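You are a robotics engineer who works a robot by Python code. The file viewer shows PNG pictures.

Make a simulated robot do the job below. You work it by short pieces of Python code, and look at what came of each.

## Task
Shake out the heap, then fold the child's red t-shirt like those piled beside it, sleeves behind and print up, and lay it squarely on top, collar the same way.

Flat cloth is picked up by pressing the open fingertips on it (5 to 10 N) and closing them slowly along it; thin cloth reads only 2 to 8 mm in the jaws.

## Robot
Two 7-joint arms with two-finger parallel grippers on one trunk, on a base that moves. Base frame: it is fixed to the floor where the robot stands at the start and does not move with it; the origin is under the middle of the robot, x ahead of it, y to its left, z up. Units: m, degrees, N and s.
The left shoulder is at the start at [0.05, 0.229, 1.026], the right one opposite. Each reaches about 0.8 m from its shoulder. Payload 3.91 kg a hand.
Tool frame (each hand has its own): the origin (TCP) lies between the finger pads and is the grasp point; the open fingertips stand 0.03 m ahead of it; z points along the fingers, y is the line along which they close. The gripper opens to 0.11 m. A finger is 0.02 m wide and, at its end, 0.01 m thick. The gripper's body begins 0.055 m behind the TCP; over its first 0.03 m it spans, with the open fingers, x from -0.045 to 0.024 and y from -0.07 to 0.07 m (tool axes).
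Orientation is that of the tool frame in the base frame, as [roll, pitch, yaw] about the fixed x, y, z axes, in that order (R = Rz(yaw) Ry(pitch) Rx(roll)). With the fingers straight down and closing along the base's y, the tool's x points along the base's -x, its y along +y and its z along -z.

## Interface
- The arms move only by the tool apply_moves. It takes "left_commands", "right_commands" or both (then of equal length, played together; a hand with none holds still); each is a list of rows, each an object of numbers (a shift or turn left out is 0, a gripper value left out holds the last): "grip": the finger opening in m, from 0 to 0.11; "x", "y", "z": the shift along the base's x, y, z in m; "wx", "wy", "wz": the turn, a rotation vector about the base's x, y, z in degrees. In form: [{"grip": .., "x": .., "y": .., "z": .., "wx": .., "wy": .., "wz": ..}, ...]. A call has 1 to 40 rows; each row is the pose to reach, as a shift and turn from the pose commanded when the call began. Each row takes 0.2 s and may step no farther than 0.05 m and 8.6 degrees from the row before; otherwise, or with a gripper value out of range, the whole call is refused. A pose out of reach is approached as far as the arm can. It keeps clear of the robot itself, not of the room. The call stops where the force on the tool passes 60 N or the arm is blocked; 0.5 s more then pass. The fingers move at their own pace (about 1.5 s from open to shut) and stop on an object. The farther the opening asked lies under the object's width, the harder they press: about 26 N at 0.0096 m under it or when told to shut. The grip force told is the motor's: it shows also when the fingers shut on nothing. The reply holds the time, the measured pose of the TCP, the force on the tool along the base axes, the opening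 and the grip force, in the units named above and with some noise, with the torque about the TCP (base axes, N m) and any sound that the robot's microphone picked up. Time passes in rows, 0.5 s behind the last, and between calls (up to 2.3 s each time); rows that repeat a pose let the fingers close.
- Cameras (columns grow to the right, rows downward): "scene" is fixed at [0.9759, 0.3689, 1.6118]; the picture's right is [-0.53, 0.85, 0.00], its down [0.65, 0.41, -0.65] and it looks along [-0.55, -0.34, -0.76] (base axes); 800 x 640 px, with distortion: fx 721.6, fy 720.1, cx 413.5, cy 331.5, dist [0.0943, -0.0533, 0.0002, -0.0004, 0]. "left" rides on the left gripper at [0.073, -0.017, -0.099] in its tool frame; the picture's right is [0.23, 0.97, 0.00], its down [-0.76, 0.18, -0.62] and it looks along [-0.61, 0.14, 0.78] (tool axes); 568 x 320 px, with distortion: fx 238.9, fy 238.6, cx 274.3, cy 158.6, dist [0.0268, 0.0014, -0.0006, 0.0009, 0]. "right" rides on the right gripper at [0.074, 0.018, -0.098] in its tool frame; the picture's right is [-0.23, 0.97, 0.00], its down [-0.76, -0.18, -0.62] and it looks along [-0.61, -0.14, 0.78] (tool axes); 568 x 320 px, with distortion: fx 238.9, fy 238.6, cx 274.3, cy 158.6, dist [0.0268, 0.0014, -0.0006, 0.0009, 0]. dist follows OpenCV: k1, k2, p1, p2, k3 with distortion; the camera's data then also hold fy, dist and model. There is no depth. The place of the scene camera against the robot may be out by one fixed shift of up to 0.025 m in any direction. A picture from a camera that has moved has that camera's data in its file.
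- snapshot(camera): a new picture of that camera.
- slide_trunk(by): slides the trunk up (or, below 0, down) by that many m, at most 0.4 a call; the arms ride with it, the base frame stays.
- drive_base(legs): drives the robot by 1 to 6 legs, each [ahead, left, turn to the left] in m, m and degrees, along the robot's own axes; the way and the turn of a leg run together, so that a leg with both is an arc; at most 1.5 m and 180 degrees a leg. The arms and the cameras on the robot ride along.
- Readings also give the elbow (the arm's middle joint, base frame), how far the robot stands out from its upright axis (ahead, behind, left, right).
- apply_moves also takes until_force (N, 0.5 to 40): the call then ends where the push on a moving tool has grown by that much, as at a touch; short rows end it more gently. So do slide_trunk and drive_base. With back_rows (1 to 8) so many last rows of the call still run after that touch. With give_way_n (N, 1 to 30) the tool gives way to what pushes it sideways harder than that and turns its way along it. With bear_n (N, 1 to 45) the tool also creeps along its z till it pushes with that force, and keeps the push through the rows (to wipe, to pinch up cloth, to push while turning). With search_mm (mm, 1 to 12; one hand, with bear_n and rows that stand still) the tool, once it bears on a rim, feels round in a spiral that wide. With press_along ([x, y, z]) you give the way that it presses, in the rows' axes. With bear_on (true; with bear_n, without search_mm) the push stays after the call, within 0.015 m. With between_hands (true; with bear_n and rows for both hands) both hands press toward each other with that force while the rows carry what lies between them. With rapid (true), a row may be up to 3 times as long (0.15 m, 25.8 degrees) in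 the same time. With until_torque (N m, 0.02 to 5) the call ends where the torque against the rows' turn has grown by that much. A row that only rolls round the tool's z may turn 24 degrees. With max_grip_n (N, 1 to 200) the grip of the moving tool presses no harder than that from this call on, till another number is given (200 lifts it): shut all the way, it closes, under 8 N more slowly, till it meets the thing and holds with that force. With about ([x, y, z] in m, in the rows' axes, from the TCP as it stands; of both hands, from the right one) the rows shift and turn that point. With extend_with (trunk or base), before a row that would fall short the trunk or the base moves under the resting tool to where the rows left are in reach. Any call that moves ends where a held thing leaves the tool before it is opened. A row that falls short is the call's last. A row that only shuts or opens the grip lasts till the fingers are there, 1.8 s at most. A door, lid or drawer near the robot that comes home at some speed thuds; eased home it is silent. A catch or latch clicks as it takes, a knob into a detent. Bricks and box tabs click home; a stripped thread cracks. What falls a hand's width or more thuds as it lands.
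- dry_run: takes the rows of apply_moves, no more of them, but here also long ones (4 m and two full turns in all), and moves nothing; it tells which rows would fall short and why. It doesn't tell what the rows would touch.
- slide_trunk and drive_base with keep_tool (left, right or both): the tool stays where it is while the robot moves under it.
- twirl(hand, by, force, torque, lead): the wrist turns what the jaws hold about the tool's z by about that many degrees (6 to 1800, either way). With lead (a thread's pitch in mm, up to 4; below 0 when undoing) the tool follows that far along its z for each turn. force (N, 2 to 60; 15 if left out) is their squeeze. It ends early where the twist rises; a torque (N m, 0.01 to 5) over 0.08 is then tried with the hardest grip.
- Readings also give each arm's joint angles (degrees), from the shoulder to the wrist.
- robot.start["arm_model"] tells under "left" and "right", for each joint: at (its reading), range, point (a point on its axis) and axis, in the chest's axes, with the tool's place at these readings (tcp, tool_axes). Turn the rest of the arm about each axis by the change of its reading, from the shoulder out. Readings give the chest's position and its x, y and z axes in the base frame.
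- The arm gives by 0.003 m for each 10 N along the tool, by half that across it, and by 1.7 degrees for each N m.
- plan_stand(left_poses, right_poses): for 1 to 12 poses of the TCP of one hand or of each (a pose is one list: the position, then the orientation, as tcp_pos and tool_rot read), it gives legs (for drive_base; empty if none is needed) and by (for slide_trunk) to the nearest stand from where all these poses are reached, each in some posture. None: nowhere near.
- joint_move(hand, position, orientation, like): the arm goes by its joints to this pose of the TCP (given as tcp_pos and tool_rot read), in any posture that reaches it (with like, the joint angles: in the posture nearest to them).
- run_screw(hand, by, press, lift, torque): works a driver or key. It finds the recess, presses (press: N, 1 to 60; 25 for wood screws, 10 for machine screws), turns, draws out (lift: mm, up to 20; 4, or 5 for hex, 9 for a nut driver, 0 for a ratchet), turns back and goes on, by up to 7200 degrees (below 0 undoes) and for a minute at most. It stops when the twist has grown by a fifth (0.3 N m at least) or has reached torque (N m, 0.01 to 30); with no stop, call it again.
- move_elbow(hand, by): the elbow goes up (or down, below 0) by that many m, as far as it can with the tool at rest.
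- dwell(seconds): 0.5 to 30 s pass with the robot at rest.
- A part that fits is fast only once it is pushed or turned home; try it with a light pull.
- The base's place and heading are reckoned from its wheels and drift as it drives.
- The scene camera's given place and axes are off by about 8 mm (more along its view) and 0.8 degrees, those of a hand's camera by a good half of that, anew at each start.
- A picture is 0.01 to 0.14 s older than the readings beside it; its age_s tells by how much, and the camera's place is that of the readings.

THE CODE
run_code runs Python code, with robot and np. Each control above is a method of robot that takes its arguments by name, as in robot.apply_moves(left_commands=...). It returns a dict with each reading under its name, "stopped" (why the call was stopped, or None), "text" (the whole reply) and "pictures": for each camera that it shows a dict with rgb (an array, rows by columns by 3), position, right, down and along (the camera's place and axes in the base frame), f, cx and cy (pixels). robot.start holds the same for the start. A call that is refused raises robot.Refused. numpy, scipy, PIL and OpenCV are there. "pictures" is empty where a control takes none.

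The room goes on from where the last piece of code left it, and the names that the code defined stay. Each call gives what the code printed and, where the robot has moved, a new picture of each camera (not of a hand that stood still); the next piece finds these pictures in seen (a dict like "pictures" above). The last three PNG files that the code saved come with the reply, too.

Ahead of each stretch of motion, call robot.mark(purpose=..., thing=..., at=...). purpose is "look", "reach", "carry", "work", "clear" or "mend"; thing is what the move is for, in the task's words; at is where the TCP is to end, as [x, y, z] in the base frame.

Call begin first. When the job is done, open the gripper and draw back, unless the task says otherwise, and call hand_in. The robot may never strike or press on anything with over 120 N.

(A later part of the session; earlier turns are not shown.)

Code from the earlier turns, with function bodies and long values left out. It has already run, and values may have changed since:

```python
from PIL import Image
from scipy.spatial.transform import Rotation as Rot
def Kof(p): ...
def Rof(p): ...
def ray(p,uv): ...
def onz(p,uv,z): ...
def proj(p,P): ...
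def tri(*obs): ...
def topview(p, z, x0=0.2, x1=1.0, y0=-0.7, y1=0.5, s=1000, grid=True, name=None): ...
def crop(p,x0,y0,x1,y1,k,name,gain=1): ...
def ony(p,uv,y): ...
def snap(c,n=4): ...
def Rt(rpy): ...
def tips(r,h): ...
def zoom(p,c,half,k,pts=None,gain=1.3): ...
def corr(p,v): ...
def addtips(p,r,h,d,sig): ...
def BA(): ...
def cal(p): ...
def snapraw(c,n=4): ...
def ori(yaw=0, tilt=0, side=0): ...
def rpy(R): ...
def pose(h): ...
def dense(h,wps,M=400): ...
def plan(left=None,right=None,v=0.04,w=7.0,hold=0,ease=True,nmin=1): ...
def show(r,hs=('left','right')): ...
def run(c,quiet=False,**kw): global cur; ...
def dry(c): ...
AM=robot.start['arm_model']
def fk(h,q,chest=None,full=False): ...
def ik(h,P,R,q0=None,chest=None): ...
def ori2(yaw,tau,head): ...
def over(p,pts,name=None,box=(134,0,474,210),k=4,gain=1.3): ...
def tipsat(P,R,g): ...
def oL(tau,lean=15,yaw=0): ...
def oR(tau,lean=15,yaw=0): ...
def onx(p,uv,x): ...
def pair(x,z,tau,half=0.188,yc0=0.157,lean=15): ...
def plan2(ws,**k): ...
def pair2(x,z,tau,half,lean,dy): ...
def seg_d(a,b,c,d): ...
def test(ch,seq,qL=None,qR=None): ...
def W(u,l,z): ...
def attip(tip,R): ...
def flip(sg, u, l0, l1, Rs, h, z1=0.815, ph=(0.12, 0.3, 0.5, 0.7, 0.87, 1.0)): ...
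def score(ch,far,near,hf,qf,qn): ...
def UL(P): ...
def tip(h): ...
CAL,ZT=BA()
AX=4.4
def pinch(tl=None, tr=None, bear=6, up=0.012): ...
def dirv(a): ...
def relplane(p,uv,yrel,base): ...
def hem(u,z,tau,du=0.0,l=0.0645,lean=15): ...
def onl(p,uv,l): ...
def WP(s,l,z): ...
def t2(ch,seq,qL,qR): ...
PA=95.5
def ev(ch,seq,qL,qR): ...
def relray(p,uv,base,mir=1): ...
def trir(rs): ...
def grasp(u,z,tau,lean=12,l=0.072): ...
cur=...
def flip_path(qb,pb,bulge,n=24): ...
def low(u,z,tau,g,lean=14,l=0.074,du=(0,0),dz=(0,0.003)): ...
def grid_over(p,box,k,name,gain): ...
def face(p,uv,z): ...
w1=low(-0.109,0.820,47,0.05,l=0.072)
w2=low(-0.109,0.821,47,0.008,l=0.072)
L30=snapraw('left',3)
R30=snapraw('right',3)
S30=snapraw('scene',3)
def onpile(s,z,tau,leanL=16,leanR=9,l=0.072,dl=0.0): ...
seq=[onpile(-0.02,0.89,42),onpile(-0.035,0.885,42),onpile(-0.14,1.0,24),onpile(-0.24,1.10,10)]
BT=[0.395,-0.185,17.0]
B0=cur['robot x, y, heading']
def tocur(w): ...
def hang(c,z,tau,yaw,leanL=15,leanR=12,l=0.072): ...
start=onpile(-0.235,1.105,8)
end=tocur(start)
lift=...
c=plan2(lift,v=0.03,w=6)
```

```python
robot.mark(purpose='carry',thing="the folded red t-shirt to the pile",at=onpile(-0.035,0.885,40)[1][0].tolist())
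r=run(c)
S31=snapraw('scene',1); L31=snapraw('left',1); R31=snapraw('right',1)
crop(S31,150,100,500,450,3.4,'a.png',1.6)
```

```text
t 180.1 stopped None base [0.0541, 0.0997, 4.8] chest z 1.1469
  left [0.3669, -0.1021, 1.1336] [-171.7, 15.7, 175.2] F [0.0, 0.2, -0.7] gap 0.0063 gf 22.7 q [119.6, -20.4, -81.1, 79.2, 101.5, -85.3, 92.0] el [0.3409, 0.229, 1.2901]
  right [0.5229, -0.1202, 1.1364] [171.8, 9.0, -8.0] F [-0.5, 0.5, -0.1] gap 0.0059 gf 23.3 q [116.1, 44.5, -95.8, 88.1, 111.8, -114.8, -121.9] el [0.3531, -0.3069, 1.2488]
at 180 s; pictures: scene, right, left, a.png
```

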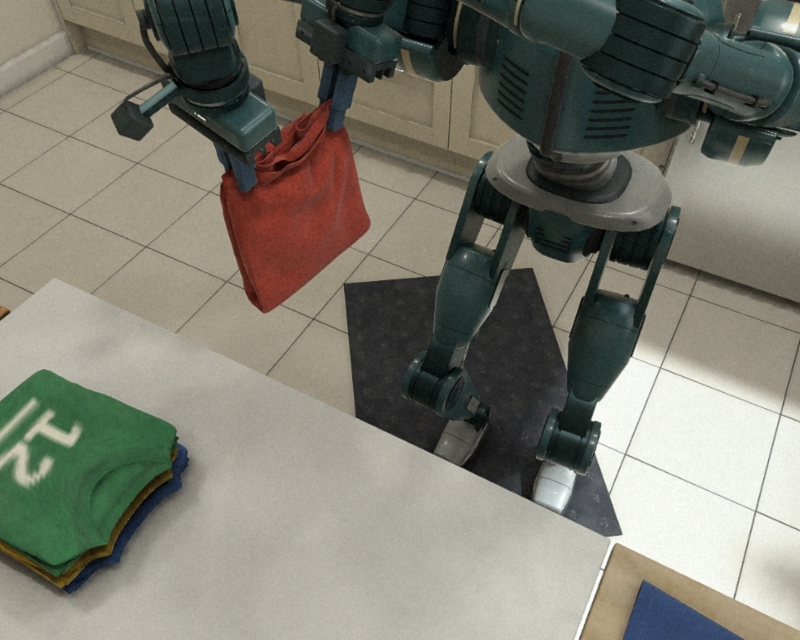

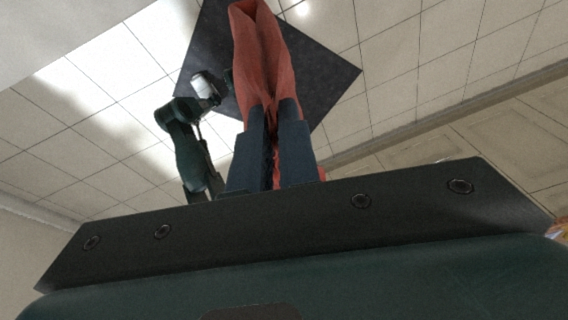

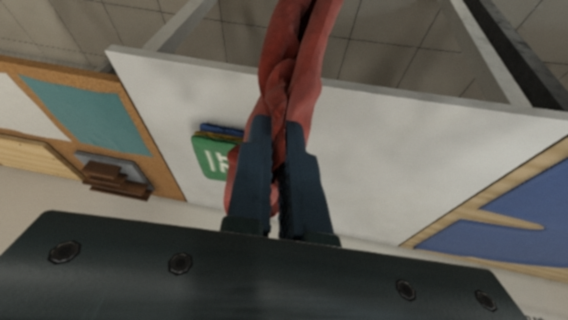

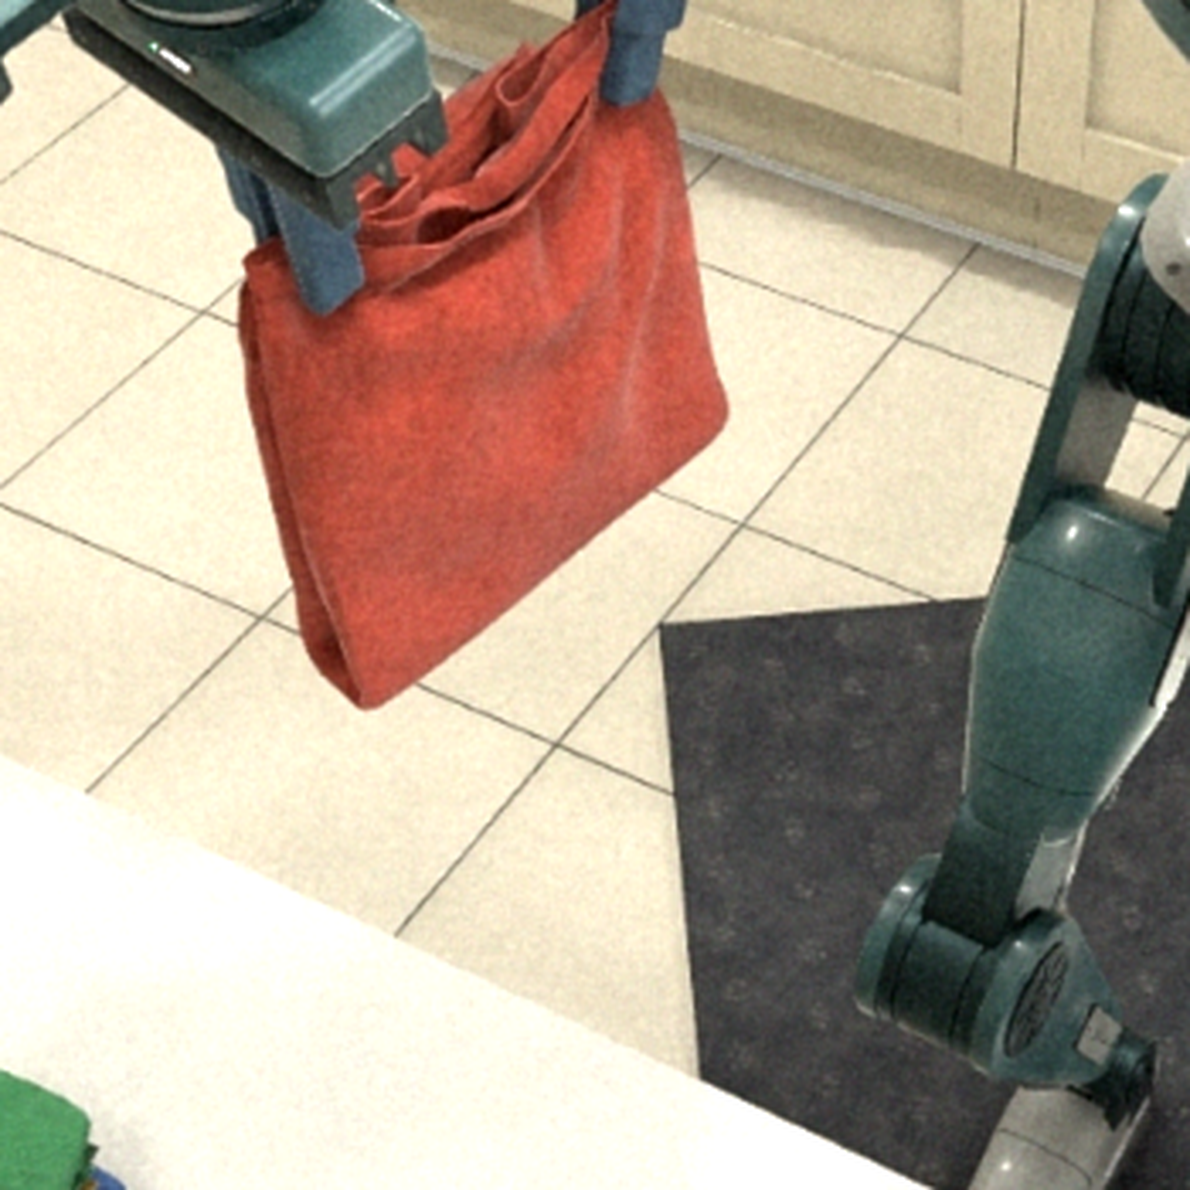

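```python
import inspect
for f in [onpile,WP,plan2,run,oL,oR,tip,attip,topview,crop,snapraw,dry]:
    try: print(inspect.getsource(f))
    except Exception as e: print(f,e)
print({k:v for k,v in cur.items() if k not in('pictures','text')})
p=snapraw('scene',1)
print(type(p), p.keys() if hasattr(p,'keys') else None)
from PIL import Image
Image.fromarray(p['rgb']).save('now_scene.png')
```

```text
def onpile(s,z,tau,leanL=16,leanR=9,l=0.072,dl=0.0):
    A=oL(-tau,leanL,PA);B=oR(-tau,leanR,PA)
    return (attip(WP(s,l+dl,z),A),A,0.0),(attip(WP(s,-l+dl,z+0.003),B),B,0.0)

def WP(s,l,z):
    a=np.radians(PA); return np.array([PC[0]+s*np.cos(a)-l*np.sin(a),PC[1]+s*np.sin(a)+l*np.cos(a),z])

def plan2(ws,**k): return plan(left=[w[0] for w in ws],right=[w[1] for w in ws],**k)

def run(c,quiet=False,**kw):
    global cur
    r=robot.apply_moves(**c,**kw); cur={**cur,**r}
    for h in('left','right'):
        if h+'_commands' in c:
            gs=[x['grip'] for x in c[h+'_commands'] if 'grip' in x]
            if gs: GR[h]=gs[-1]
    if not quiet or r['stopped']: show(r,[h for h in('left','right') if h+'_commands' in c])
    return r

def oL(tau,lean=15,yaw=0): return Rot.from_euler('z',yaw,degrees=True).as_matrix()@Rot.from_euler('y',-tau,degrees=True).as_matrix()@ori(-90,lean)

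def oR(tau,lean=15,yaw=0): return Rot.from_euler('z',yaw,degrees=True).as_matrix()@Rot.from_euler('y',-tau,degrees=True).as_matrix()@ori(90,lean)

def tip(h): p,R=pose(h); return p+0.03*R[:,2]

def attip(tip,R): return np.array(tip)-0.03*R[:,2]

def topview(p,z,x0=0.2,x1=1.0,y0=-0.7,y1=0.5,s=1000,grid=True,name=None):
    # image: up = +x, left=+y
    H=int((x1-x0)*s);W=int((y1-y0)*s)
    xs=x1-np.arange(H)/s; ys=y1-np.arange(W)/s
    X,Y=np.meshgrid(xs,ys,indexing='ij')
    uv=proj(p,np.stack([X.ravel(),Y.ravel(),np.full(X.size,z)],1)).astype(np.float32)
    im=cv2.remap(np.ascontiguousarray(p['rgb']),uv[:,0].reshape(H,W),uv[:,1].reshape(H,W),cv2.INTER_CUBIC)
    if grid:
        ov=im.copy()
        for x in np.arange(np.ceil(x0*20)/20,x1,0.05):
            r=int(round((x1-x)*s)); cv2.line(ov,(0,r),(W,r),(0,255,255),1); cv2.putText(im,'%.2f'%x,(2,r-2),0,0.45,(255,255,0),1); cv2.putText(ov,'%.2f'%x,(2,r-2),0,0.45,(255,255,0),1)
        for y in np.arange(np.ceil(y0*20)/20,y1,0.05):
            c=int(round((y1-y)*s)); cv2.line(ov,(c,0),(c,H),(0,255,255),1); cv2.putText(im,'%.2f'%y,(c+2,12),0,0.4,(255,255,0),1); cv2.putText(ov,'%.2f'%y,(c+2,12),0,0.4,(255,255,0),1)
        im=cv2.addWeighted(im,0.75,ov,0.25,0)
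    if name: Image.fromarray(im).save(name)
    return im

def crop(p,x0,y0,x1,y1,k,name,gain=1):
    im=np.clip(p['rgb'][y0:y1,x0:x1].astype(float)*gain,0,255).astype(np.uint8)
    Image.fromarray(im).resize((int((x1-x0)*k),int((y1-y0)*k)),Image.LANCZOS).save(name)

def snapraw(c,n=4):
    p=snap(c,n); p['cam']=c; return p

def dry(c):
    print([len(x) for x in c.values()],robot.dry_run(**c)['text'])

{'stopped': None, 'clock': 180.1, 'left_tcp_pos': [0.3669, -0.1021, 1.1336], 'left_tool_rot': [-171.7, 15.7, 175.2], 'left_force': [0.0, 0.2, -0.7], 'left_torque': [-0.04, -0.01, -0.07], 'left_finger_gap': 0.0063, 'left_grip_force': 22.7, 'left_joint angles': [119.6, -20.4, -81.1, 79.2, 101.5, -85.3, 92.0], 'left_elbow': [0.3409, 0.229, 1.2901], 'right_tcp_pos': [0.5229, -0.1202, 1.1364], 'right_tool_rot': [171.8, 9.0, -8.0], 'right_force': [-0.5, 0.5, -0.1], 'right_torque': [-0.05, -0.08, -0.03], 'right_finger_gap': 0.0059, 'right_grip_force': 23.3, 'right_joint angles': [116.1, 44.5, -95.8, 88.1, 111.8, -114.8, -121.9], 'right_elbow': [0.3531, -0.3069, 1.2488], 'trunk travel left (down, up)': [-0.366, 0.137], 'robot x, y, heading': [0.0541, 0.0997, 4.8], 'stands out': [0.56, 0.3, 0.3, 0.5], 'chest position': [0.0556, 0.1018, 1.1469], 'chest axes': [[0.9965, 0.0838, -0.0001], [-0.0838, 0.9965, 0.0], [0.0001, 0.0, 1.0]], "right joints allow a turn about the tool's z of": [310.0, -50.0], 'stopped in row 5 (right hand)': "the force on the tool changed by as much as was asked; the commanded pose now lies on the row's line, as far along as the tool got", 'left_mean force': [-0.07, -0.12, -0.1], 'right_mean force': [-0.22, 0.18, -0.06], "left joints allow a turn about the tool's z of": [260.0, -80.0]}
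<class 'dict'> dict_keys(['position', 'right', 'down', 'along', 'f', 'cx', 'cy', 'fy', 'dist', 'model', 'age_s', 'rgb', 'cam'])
at 182 s; pictures: now_scene.png
```

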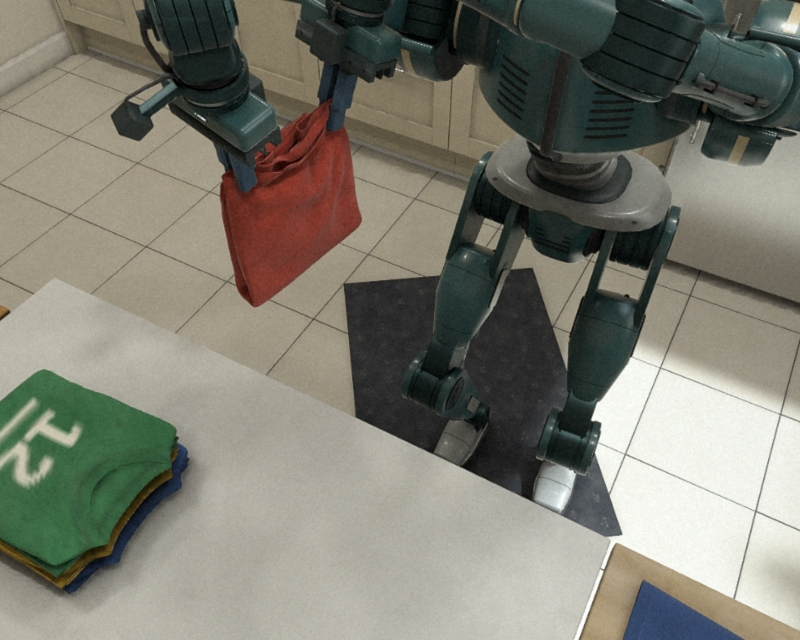

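```python
pc=cal(p)
print(tip('left'),tip('right'))
for uv in [(254,306),(361,221),(238,292)]:
    for z in (0.87,0.89,0.91,0.93):
        print(uv,z,np.round(onz(pc,uv,z),3))
crop(p,180,60,420,330,4,'c.png',1.3)
```

```text
[ 0.37454243 -0.10708768  1.10502175] [ 0.51770465 -0.12379076  1.10707229]
(254, 306) 0.87 [ 0.508 -0.164  0.87 ]
(254, 306) 0.89 [ 0.521 -0.149  0.89 ]
(254, 306) 0.91 [ 0.533 -0.134  0.91 ]
(254, 306) 0.93 [ 0.546 -0.12   0.93 ]
(361, 221) 0.87 [ 0.28  -0.143  0.87 ]
(361, 221) 0.89 [ 0.298 -0.128  0.89 ]
(361, 221) 0.91 [ 0.317 -0.114  0.91 ]
(361, 221) 0.93 [ 0.335 -0.1    0.93 ]
(238, 292) 0.87 [ 0.5  -0.2   0.87]
(238, 292) 0.89 [ 0.513 -0.184  0.89 ]
(238, 292) 0.91 [ 0.525 -0.169  0.91 ]
(238, 292) 0.93 [ 0.538 -0.153  0.93 ]
at 182 s; pictures: c.png
```

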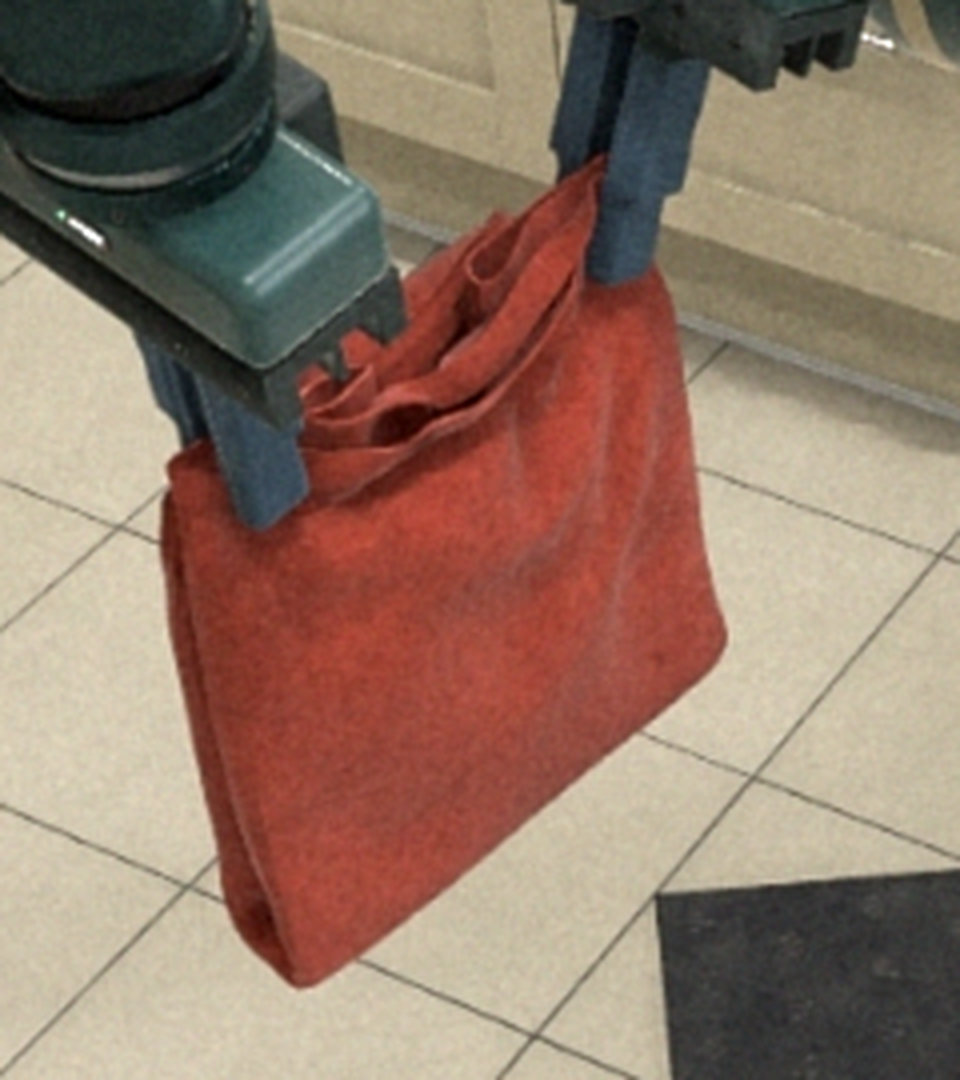

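```python
L=snapraw('left',4);Rr=snapraw('right',4);S=snapraw('scene',4)
crop(L,0,0,568,320,2.4,'l.png',1.3);crop(Rr,0,0,568,320,2.4,'r.png',1.3)
```

```text
at 182 s; pictures: l.png, r.png
```

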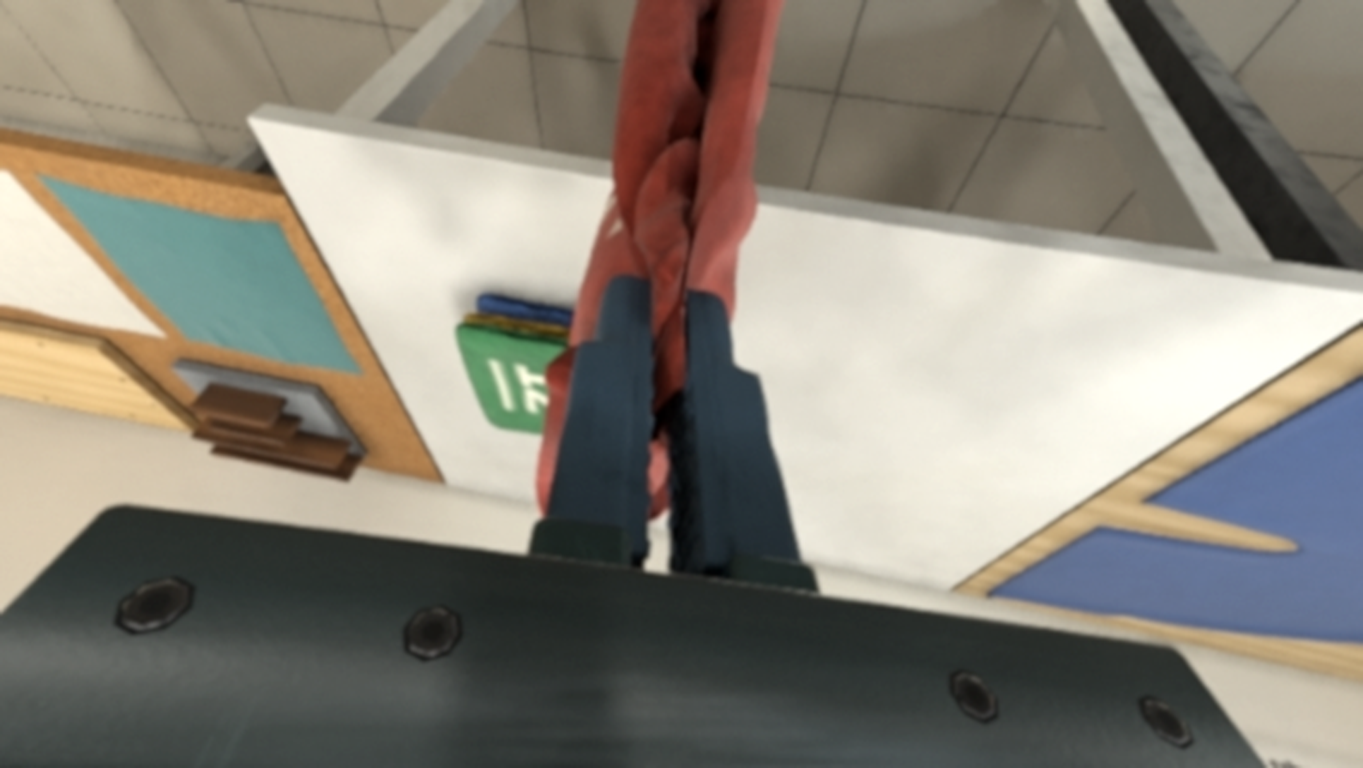

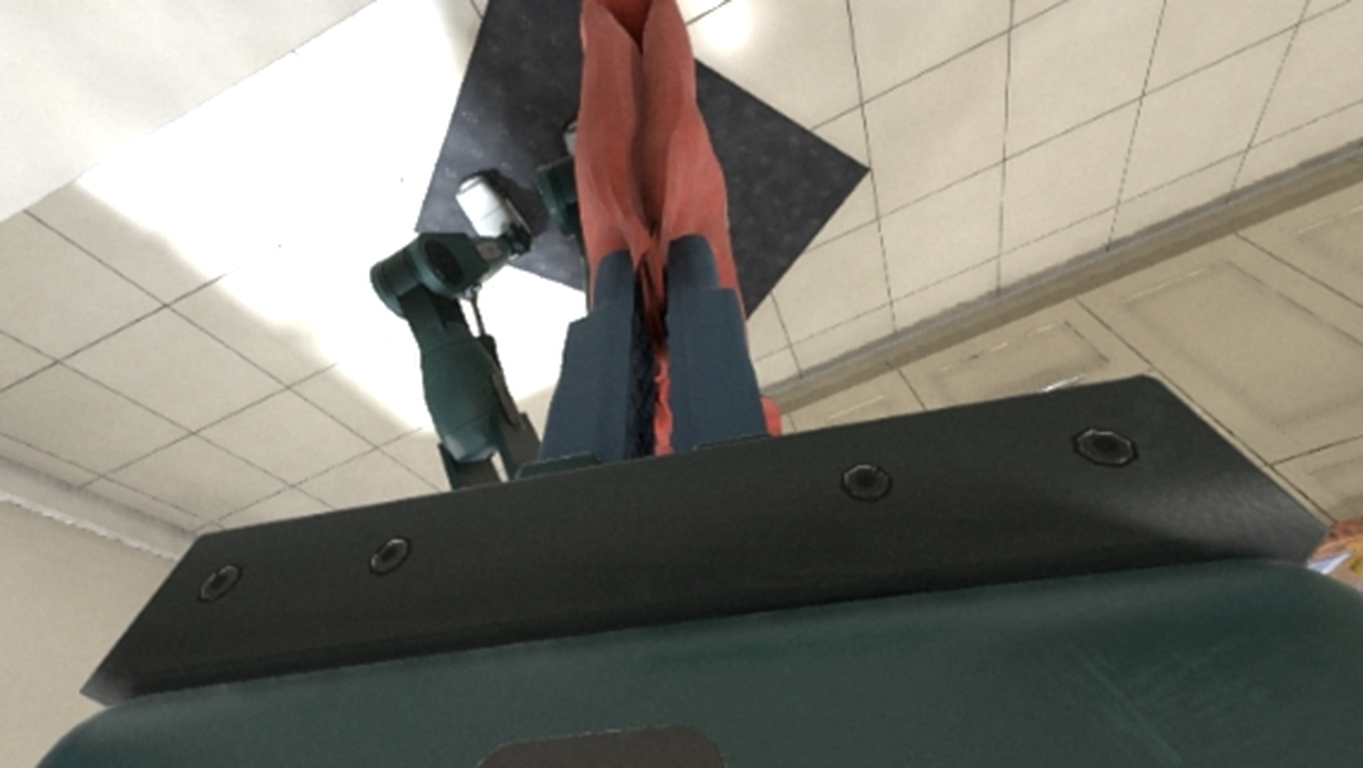

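```python
Lc,Rc,Sc=cal(L),cal(Rr),cal(S)
for uv in [(254,306),(361,221),(238,292),(222,176),(345,128)]:
    print(uv)
    for z in ((0.89,0.90,0.91,0.92,0.93,0.94) if uv[1]>200 else (1.09,1.1,1.11,1.12,1.13)):
        X=onz(Sc,uv,z); print('  ',np.round(X,3),np.round(proj(Lc,X[None])[0]*2.4),np.round(proj(Rc,X[None])[0]*2.4))
for h in ('left','right'):
    print(h,proj(Sc,tip(h)[None]))
```

```text
(254, 306)
   [ 0.521 -0.149  0.89 ] [633. 224.] [631.  -1.]
   [ 0.527 -0.142  0.9  ] [639. 243.] [615.  -3.]
   [ 0.533 -0.134  0.91 ] [646. 262.] [598.  -6.]
   [ 0.539 -0.127  0.92 ] [652. 281.] [580.  -9.]
   [ 0.546 -0.12   0.93 ] [659. 300.] [560. -12.]
   [ 0.552 -0.112  0.94 ] [665. 320.] [538. -15.]
(361, 221)
   [ 0.298 -0.128  0.89 ] [ 743. -272.] [707. 323.]
   [ 0.308 -0.121  0.9  ] [ 753. -224.] [698. 326.]
   [ 0.317 -0.114  0.91 ] [ 762. -177.] [688. 329.]
   [ 0.326 -0.107  0.92 ] [ 771. -131.] [678. 333.]
   [ 0.335 -0.1    0.93 ] [780. -86.] [668. 337.]
   [ 0.345 -0.093  0.94 ] [789. -42.] [657. 341.]
(238, 292)
   [ 0.513 -0.184  0.89 ] [582. 202.] [702. -13.]
   [ 0.519 -0.177  0.9  ] [589. 221.] [688. -15.]
   [ 0.525 -0.169  0.91 ] [596. 241.] [673. -18.]
   [ 0.531 -0.161  0.92 ] [604. 261.] [657. -21.]
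   [ 0.538 -0.153  0.93 ] [611. 280.] [639. -25.]
   [ 0.544 -0.145  0.94 ] [618. 300.] [619. -28.]
(222, 176)
   [ 0.507 -0.167  1.09 ] [498. 462.] [805. 213.]
   [ 0.516 -0.156  1.1  ] [514. 496.] [775. 219.]
   [ 0.525 -0.146  1.11 ] [530. 529.] [739. 227.]
   [ 0.534 -0.135  1.12 ] [546. 562.] [696. 237.]
   [ 0.542 -0.125  1.13 ] [562. 595.] [645. 248.]
(345, 128)
   [ 0.35  -0.105  1.09 ] [688. 205.] [727. 527.]
   [ 0.362 -0.096  1.1  ] [711. 280.] [707. 542.]
   [ 0.374 -0.086  1.11 ] [733. 352.] [685. 557.]
   [ 0.386 -0.077  1.12 ] [754. 420.] [661. 575.]
   [ 0.397 -0.068  1.13 ] [774. 486.] [634. 595.]
left [[331.04114026 126.307891  ]]
right [[241.84992715 181.72235189]]
at 182 s; pictures: none, as the robot has not moved
```

```python
bx,by,bh=cur['robot x, y, heading']; a=np.radians(bh)
def tobase(X): d=X[:2]-[bx,by]; return np.round([d[0]*np.cos(a)+d[1]*np.sin(a),-d[0]*np.sin(a)+d[1]*np.cos(a)],3)
for uv in [(345,284),(532,269),(621,535)]:
    for z in (0.0,0.02,0.05): print(uv,z,tobase(onz(Sc,uv,z)))
for uv in [(415,230),(868,170)]:
    for z in (0.0,0.02,0.05): print(uv,z,tobase(onz(Rc,np.array(uv)/2.4,z)))
# table leg seen by left camera
for uv in [(335,112),(415,122),(1215,250),(1275,262)]:
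    print(uv,np.round(onz(Lc,np.array(uv)/2.4,0.70),3))
for uv in [(250,118),(1362,293)]:
    print(uv,np.round(onz(Lc,np.array(uv)/2.4,0.799),3))
```

```text
(345, 284) 0.0 [-0.367 -0.698]
(345, 284) 0.02 [-0.351 -0.687]
(345, 284) 0.05 [-0.327 -0.67 ]
(532, 269) 0.0 [-0.705 -0.209]
(532, 269) 0.02 [-0.684 -0.204]
(532, 269) 0.05 [-0.654 -0.196]
(621, 535) 0.0 [0.034 0.304]
(621, 535) 0.02 [0.046 0.303]
(621, 535) 0.05 [0.062 0.301]
(415, 230) 0.0 [0.033 0.319]
(415, 230) 0.02 [0.041 0.31 ]
(415, 230) 0.05 [0.053 0.295]
(868, 170) 0.0 [-0.347 -0.679]
(868, 170) 0.02 [-0.333 -0.673]
(868, 170) 0.05 [-0.311 -0.663]
(335, 112) [ 0.624 -0.496  0.7  ]
(415, 122) [ 0.613 -0.41   0.7  ]
(1215, 250) [0.56  0.344 0.7  ]
(1275, 262) [0.56  0.395 0.7  ]
(250, 118) [ 0.58  -0.501  0.799]
(1362, 293) [0.513 0.366 0.799]
at 182 s; pictures: none, as the robot has not moved
```

```python
bx,by,bh=cur['robot x, y, heading']
BT=(0.395,-0.185,17.0)
d=np.array(BT[:2])-[bx,by]; dth=np.radians(BT[2]-bh); am=np.radians(bh)+dth/2
k=(dth/2)/np.sin(dth/2)
leg=[float(k*(d[0]*np.cos(am)+d[1]*np.sin(am))),float(k*(-d[0]*np.sin(am)+d[1]*np.cos(am))),float(BT[2]-bh)]
print(leg)
st=onpile(-0.235,1.105,8)
robot.mark(purpose='carry',thing="folded red t-shirt",at=[float(x) for x in st[1][0]])
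r=robot.drive_base(legs=[leg]); cur={**cur,**r}; print(r['text'])
print(st[0][0],st[1][0])
```

```text
[0.28144564029673724, -0.344677054819654, 12.2]
clock: 185.3
left_tcp_pos: [0.7379, -0.312, 1.1333]
left_tool_rot: [-171.6, 15.7, -172.0]
left_force: [-0.2, 0.1, -0.7]
left_torque: [-0.02, -0.04, -0.06]
left_finger_gap: 0.0063
left_grip_force: 23.3
left_joint angles: [119.6, -20.5, -81.1, 79.2, 101.4, -85.3, 92.4]
left_elbow: [0.642, 0.005, 1.2901]
right_tcp_pos: [0.8945, -0.2955, 1.1373]
right_tool_rot: [171.7, 9.0, 4.3]
right_force: [-0.9, 0.3, 0.0]
right_torque: [-0.04, -0.14, -0.03]
right_finger_gap: 0.0059
right_grip_force: 22.8
right_joint angles: [116.1, 44.3, -95.8, 88.0, 111.8, -114.9, -121.8]
right_elbow: [0.7688, -0.514, 1.249]
trunk travel left (down, up): [-0.367, 0.136]
robot x, y, heading: [0.3881, -0.1775, 17.3]
stands out: [0.56, 0.3, 0.3, 0.5]
chest position: [0.3901, -0.1798, 1.1468]
chest axes: [[0.9552, 0.296, 0.0002], [-0.296, 0.9552, -0.0001], [-0.0002, 0.0001, 1.0]]
[ 0.7432395  -0.31561658  1.1335572 ] [ 0.89946846 -0.3004626   1.13734229]
at 185 s; pictures: scene, right, left
```

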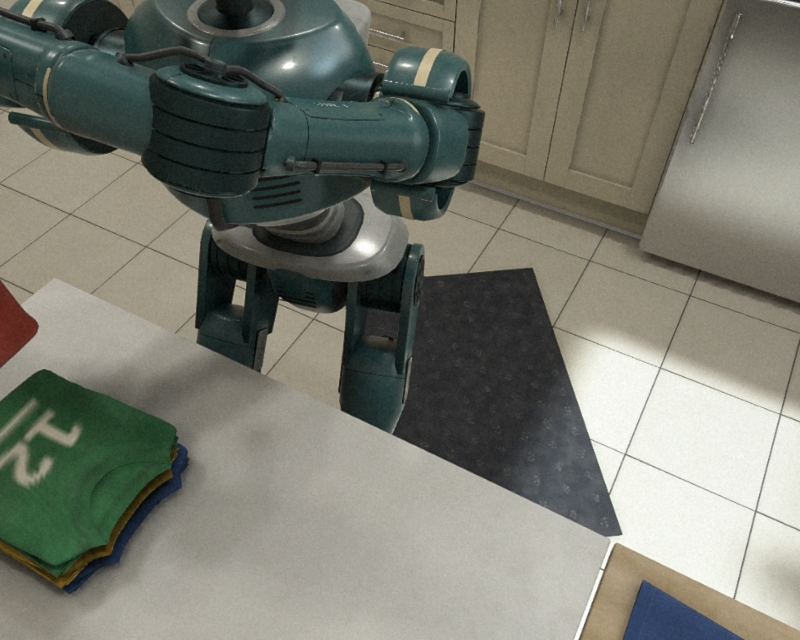

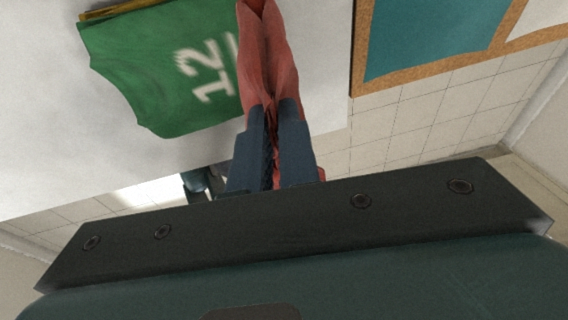

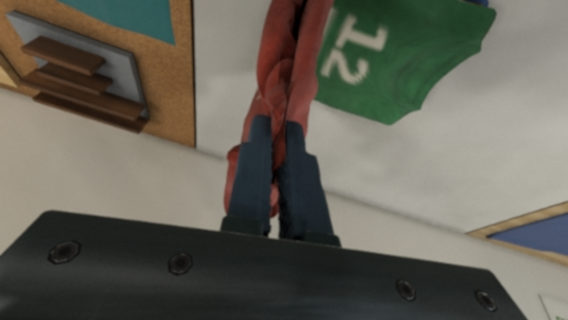

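```python
L=snapraw('left',4);Rr=snapraw('right',4);S=snapraw('scene',4)
Lc,Rc,Sc=cal(L),cal(Rr),cal(S)
ims=[topview(q,0.864,0.62,1.0,-0.42,0.02,1400) for q in (Sc,Lc,Rc)]
Image.fromarray(np.hstack([np.clip(i*1.3,0,255).astype(np.uint8) for i in ims])).save('tv.png')
print(Lc['position'],Rc['position'])
```

```text
[ 0.64195379 -0.33041547  1.20221547] [ 0.97850439 -0.28951951  1.22659769]
at 186 s; pictures: tv.png
```

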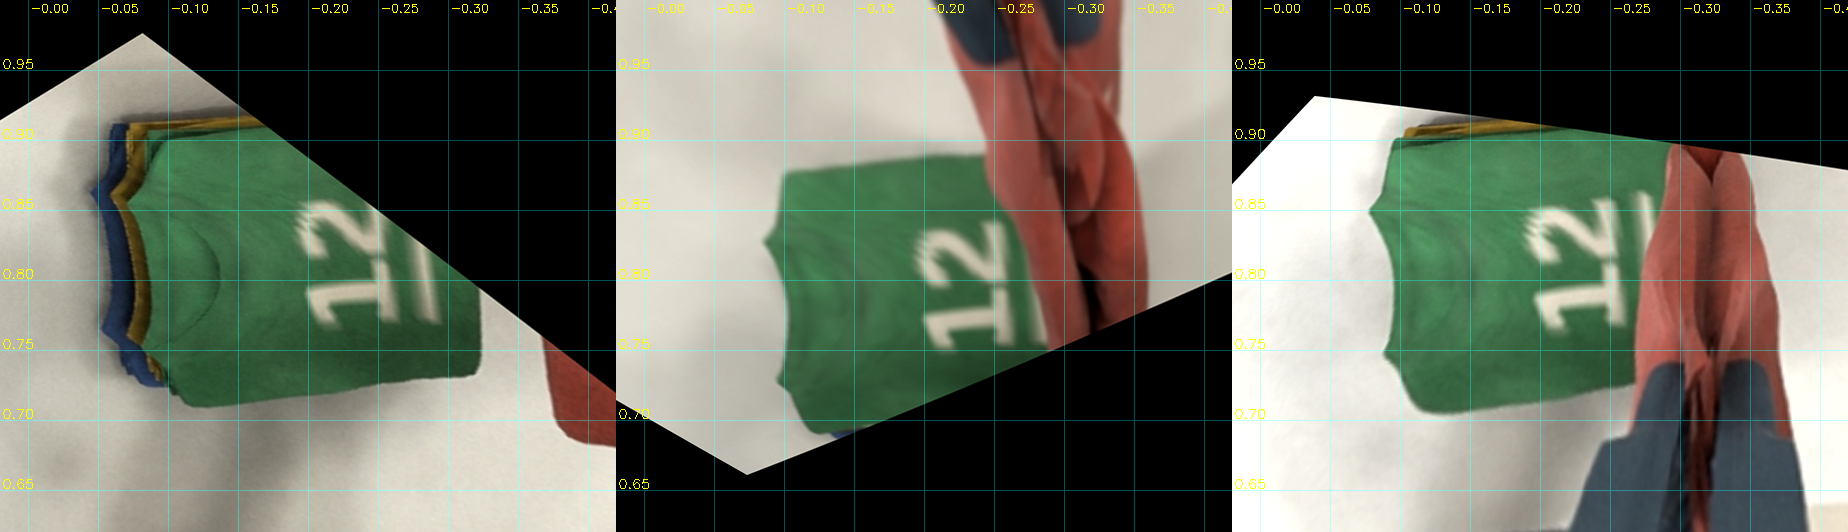

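```python
ims=[topview(q,0.799,0.45,1.35,-0.65,0.15,750) for q in (Sc,Lc,Rc)]
Image.fromarray(np.hstack([np.clip(i*1.1,0,255).astype(np.uint8) for i in ims])).save('tv.png')
crop(L,300,0,520,140,6,'l.png',1.5);crop(Rr,60,0,280,150,6,'r.png',1.3)
print(CAL)
```

```text
{'scene': array([-0.00562853, -0.00497279,  0.00914347,  0.0159627 , -0.00097801,
       -0.00580133]), 'left': array([ 0.00696537, -0.01371974,  0.01107621, -0.00046898, -0.00584257,
        0.00458097]), 'right': array([ 0.00056706, -0.00954621,  0.01583257, -0.00057658,  0.00631446,
        0.00136747])}
at 186 s; pictures: tv.png, l.png, r.png
```

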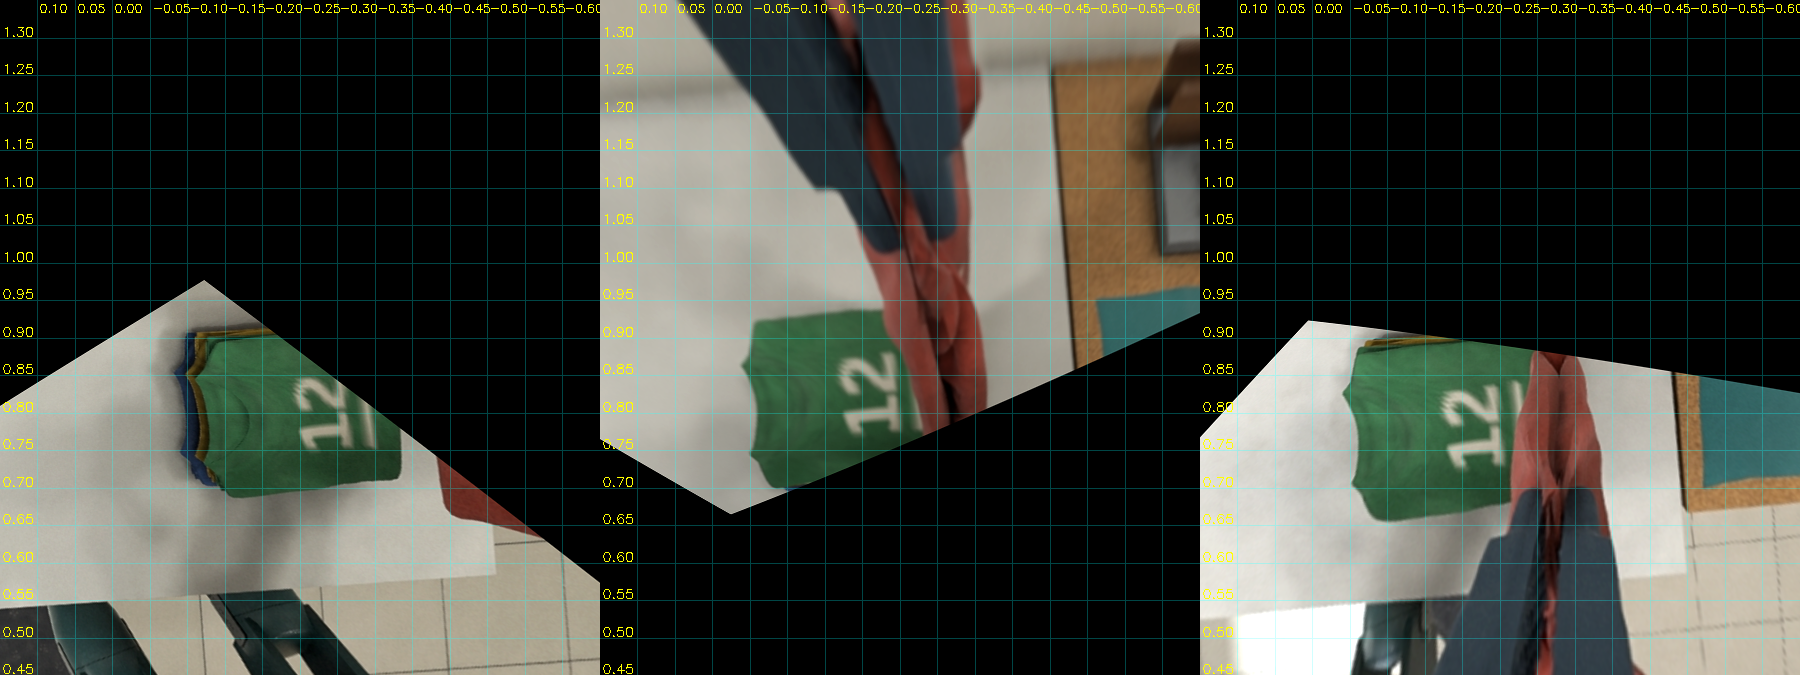

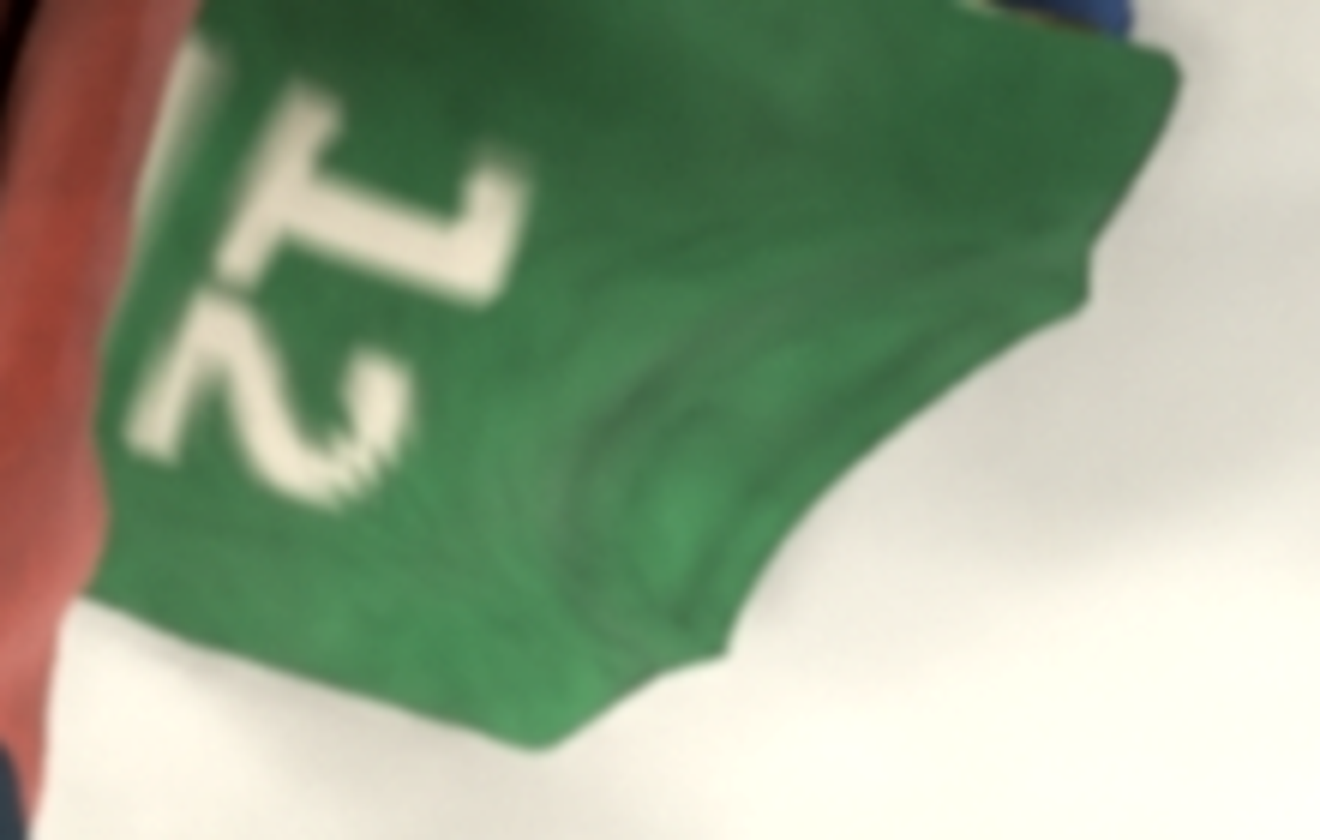

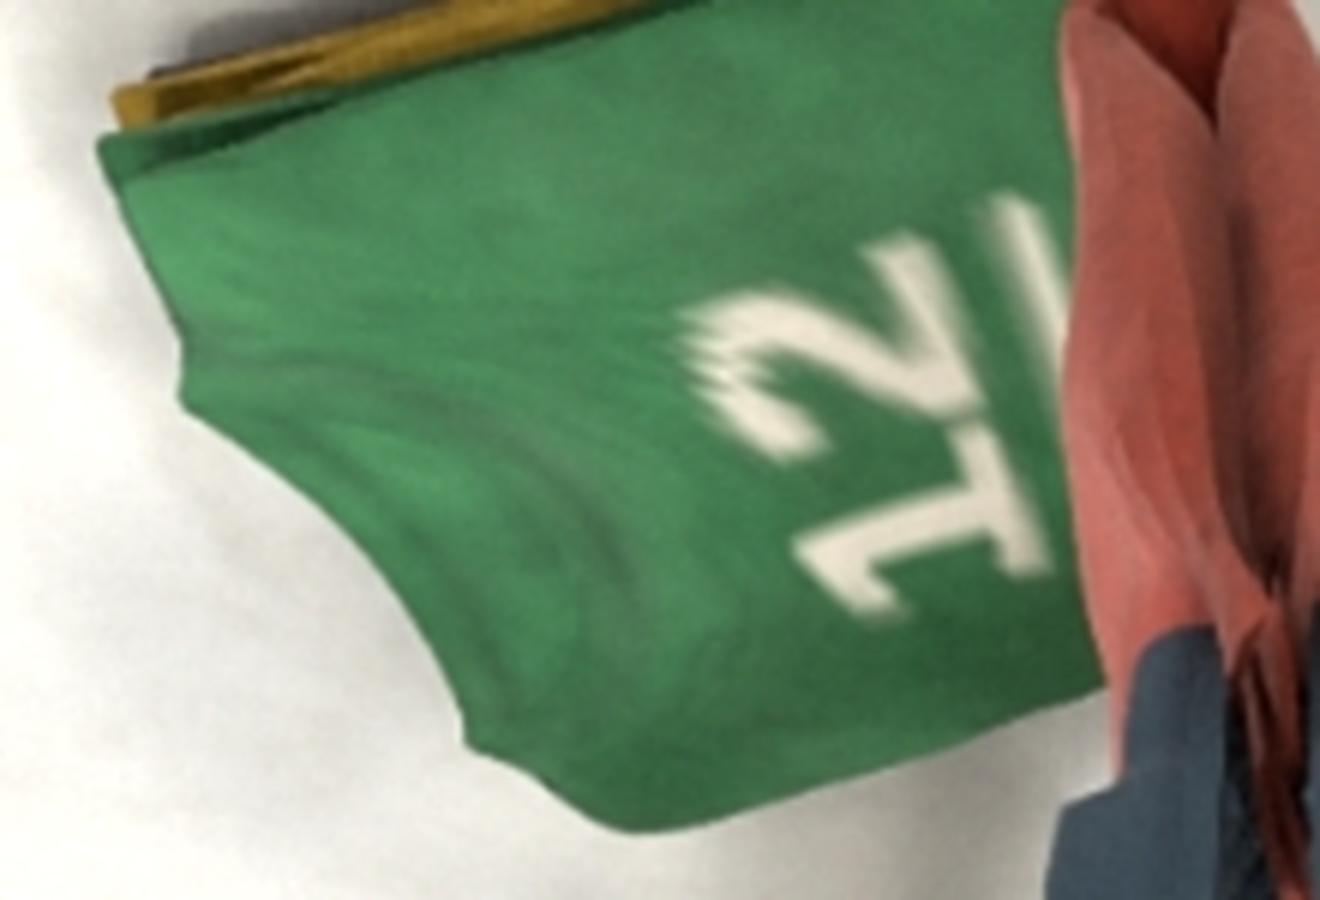

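```python
fl=lambda u,v:np.array([300+u/6-0.42,v/6-0.42]); fr=lambda u,v:np.array([60+u/6-0.42,v/6-0.42])
feat={'neck_near':(fl(1090,303),fr(466,748)),'neck_far':(fl(728,657),fr(180,406)),'1top':(fl(488,305),fr(793,543)),'gap':(fl(228,288),fr(960,420)),'2end':(fl(150,455),fr(890,240)),'farcorner':(fl(540,752),fr(118,180))}
for k,(a,b) in feat.items():
    X,e=tri((Lc,a),(Rc,b)); print(k,np.round(X,4),e,'scene px',np.round(proj(Sc,X[None])[0],1))
crop(S,0,300,220,600,4,'c.png',1.3)
print(np.round([onz(Sc,(38,325),z) for z in (0.91,0.92,0.93,0.94)],3))
```

```text
neck_near [ 0.7328 -0.0764  0.8411] [0.0015, 0.0015] scene px [189.8 466.2]
neck_far [ 0.8408 -0.0646  0.8398] [0.0013, 0.0013] scene px [127.4 544.9]
1top [ 0.7818 -0.1926  0.8484] [0.0004, 0.0004] scene px [ 86.8 448.2]
gap [ 0.8053 -0.2469  0.8441] [0.0012, 0.0012] scene px [ 40.6 443.8]
2end [ 0.8525 -0.2425  0.846 ] [0.0005, 0.0005] scene px [  8.2 474.2]
farcorner [ 0.8899 -0.0866  0.8454] [0.0011, 0.0011] scene px [ 75.4 569.8]
[[ 0.705 -0.338  0.91 ]
 [ 0.709 -0.328  0.92 ]
 [ 0.712 -0.317  0.93 ]
 [ 0.716 -0.307  0.94 ]]
at 186 s; pictures: c.png
```

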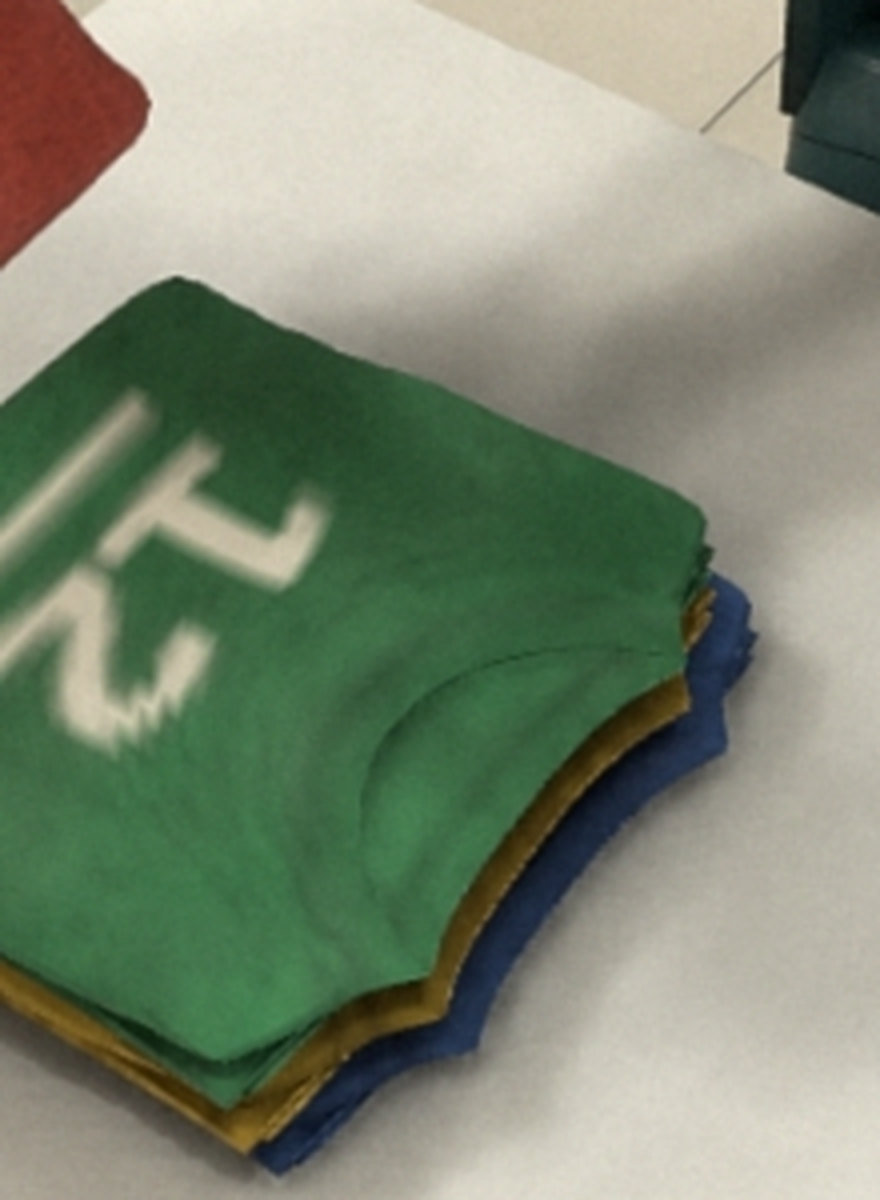

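```python
PC=np.array([0.790,-0.078]); PA=95.8
def sl(X):
    a=np.radians(PA); d=np.array(X[:2])-PC; return np.round([d[0]*np.cos(a)+d[1]*np.sin(a),-d[0]*np.sin(a)+d[1]*np.cos(a),X[2]],4)
print(sl(tip('left')),sl(tip('right')))
for te in (40,50,60):
    seq=[onpile(-0.218,1.062,10,dl=-0.010),onpile(-0.115,0.988,10+(te-10)*0.5,dl=-0.007),onpile(-0.04,0.895,te,dl=-0.004)]
    c=plan2(seq,v=0.025,w=5); print(te); dry(c)
print(AM['left']['range'],AM['right']['range'])
```

```text
[-0.2316  0.0673  1.1047] [-0.2312 -0.0772  1.108 ]
40
[14, 14] every row is in reach
50
[14, 14] every row is in reach
60
[14, 14] right hand would fall short: row 13, 14 (row 13: joint 2, 3, 6 at its end (1 is at the shoulder); short by 0.013 m and 3.0 degrees; no clear posture reaches the last pose from here; it does with the base 0.212 m ahead and 0.212 to the left; with extend_with the robot looks for a place from which the rows are in reach)
[[-66.0, 170.0], [-23.0, 147.0], [-147.0, 147.0], [2.0, 144.0], [-164.0, 164.0], [-115.0, 115.0], [-172.0, 172.0]] [[-66.0, 170.0], [-23.0, 147.0], [-147.0, 147.0], [2.0, 144.0], [-164.0, 164.0], [-115.0, 115.0], [-172.0, 172.0]]
at 186 s; pictures: scene
```

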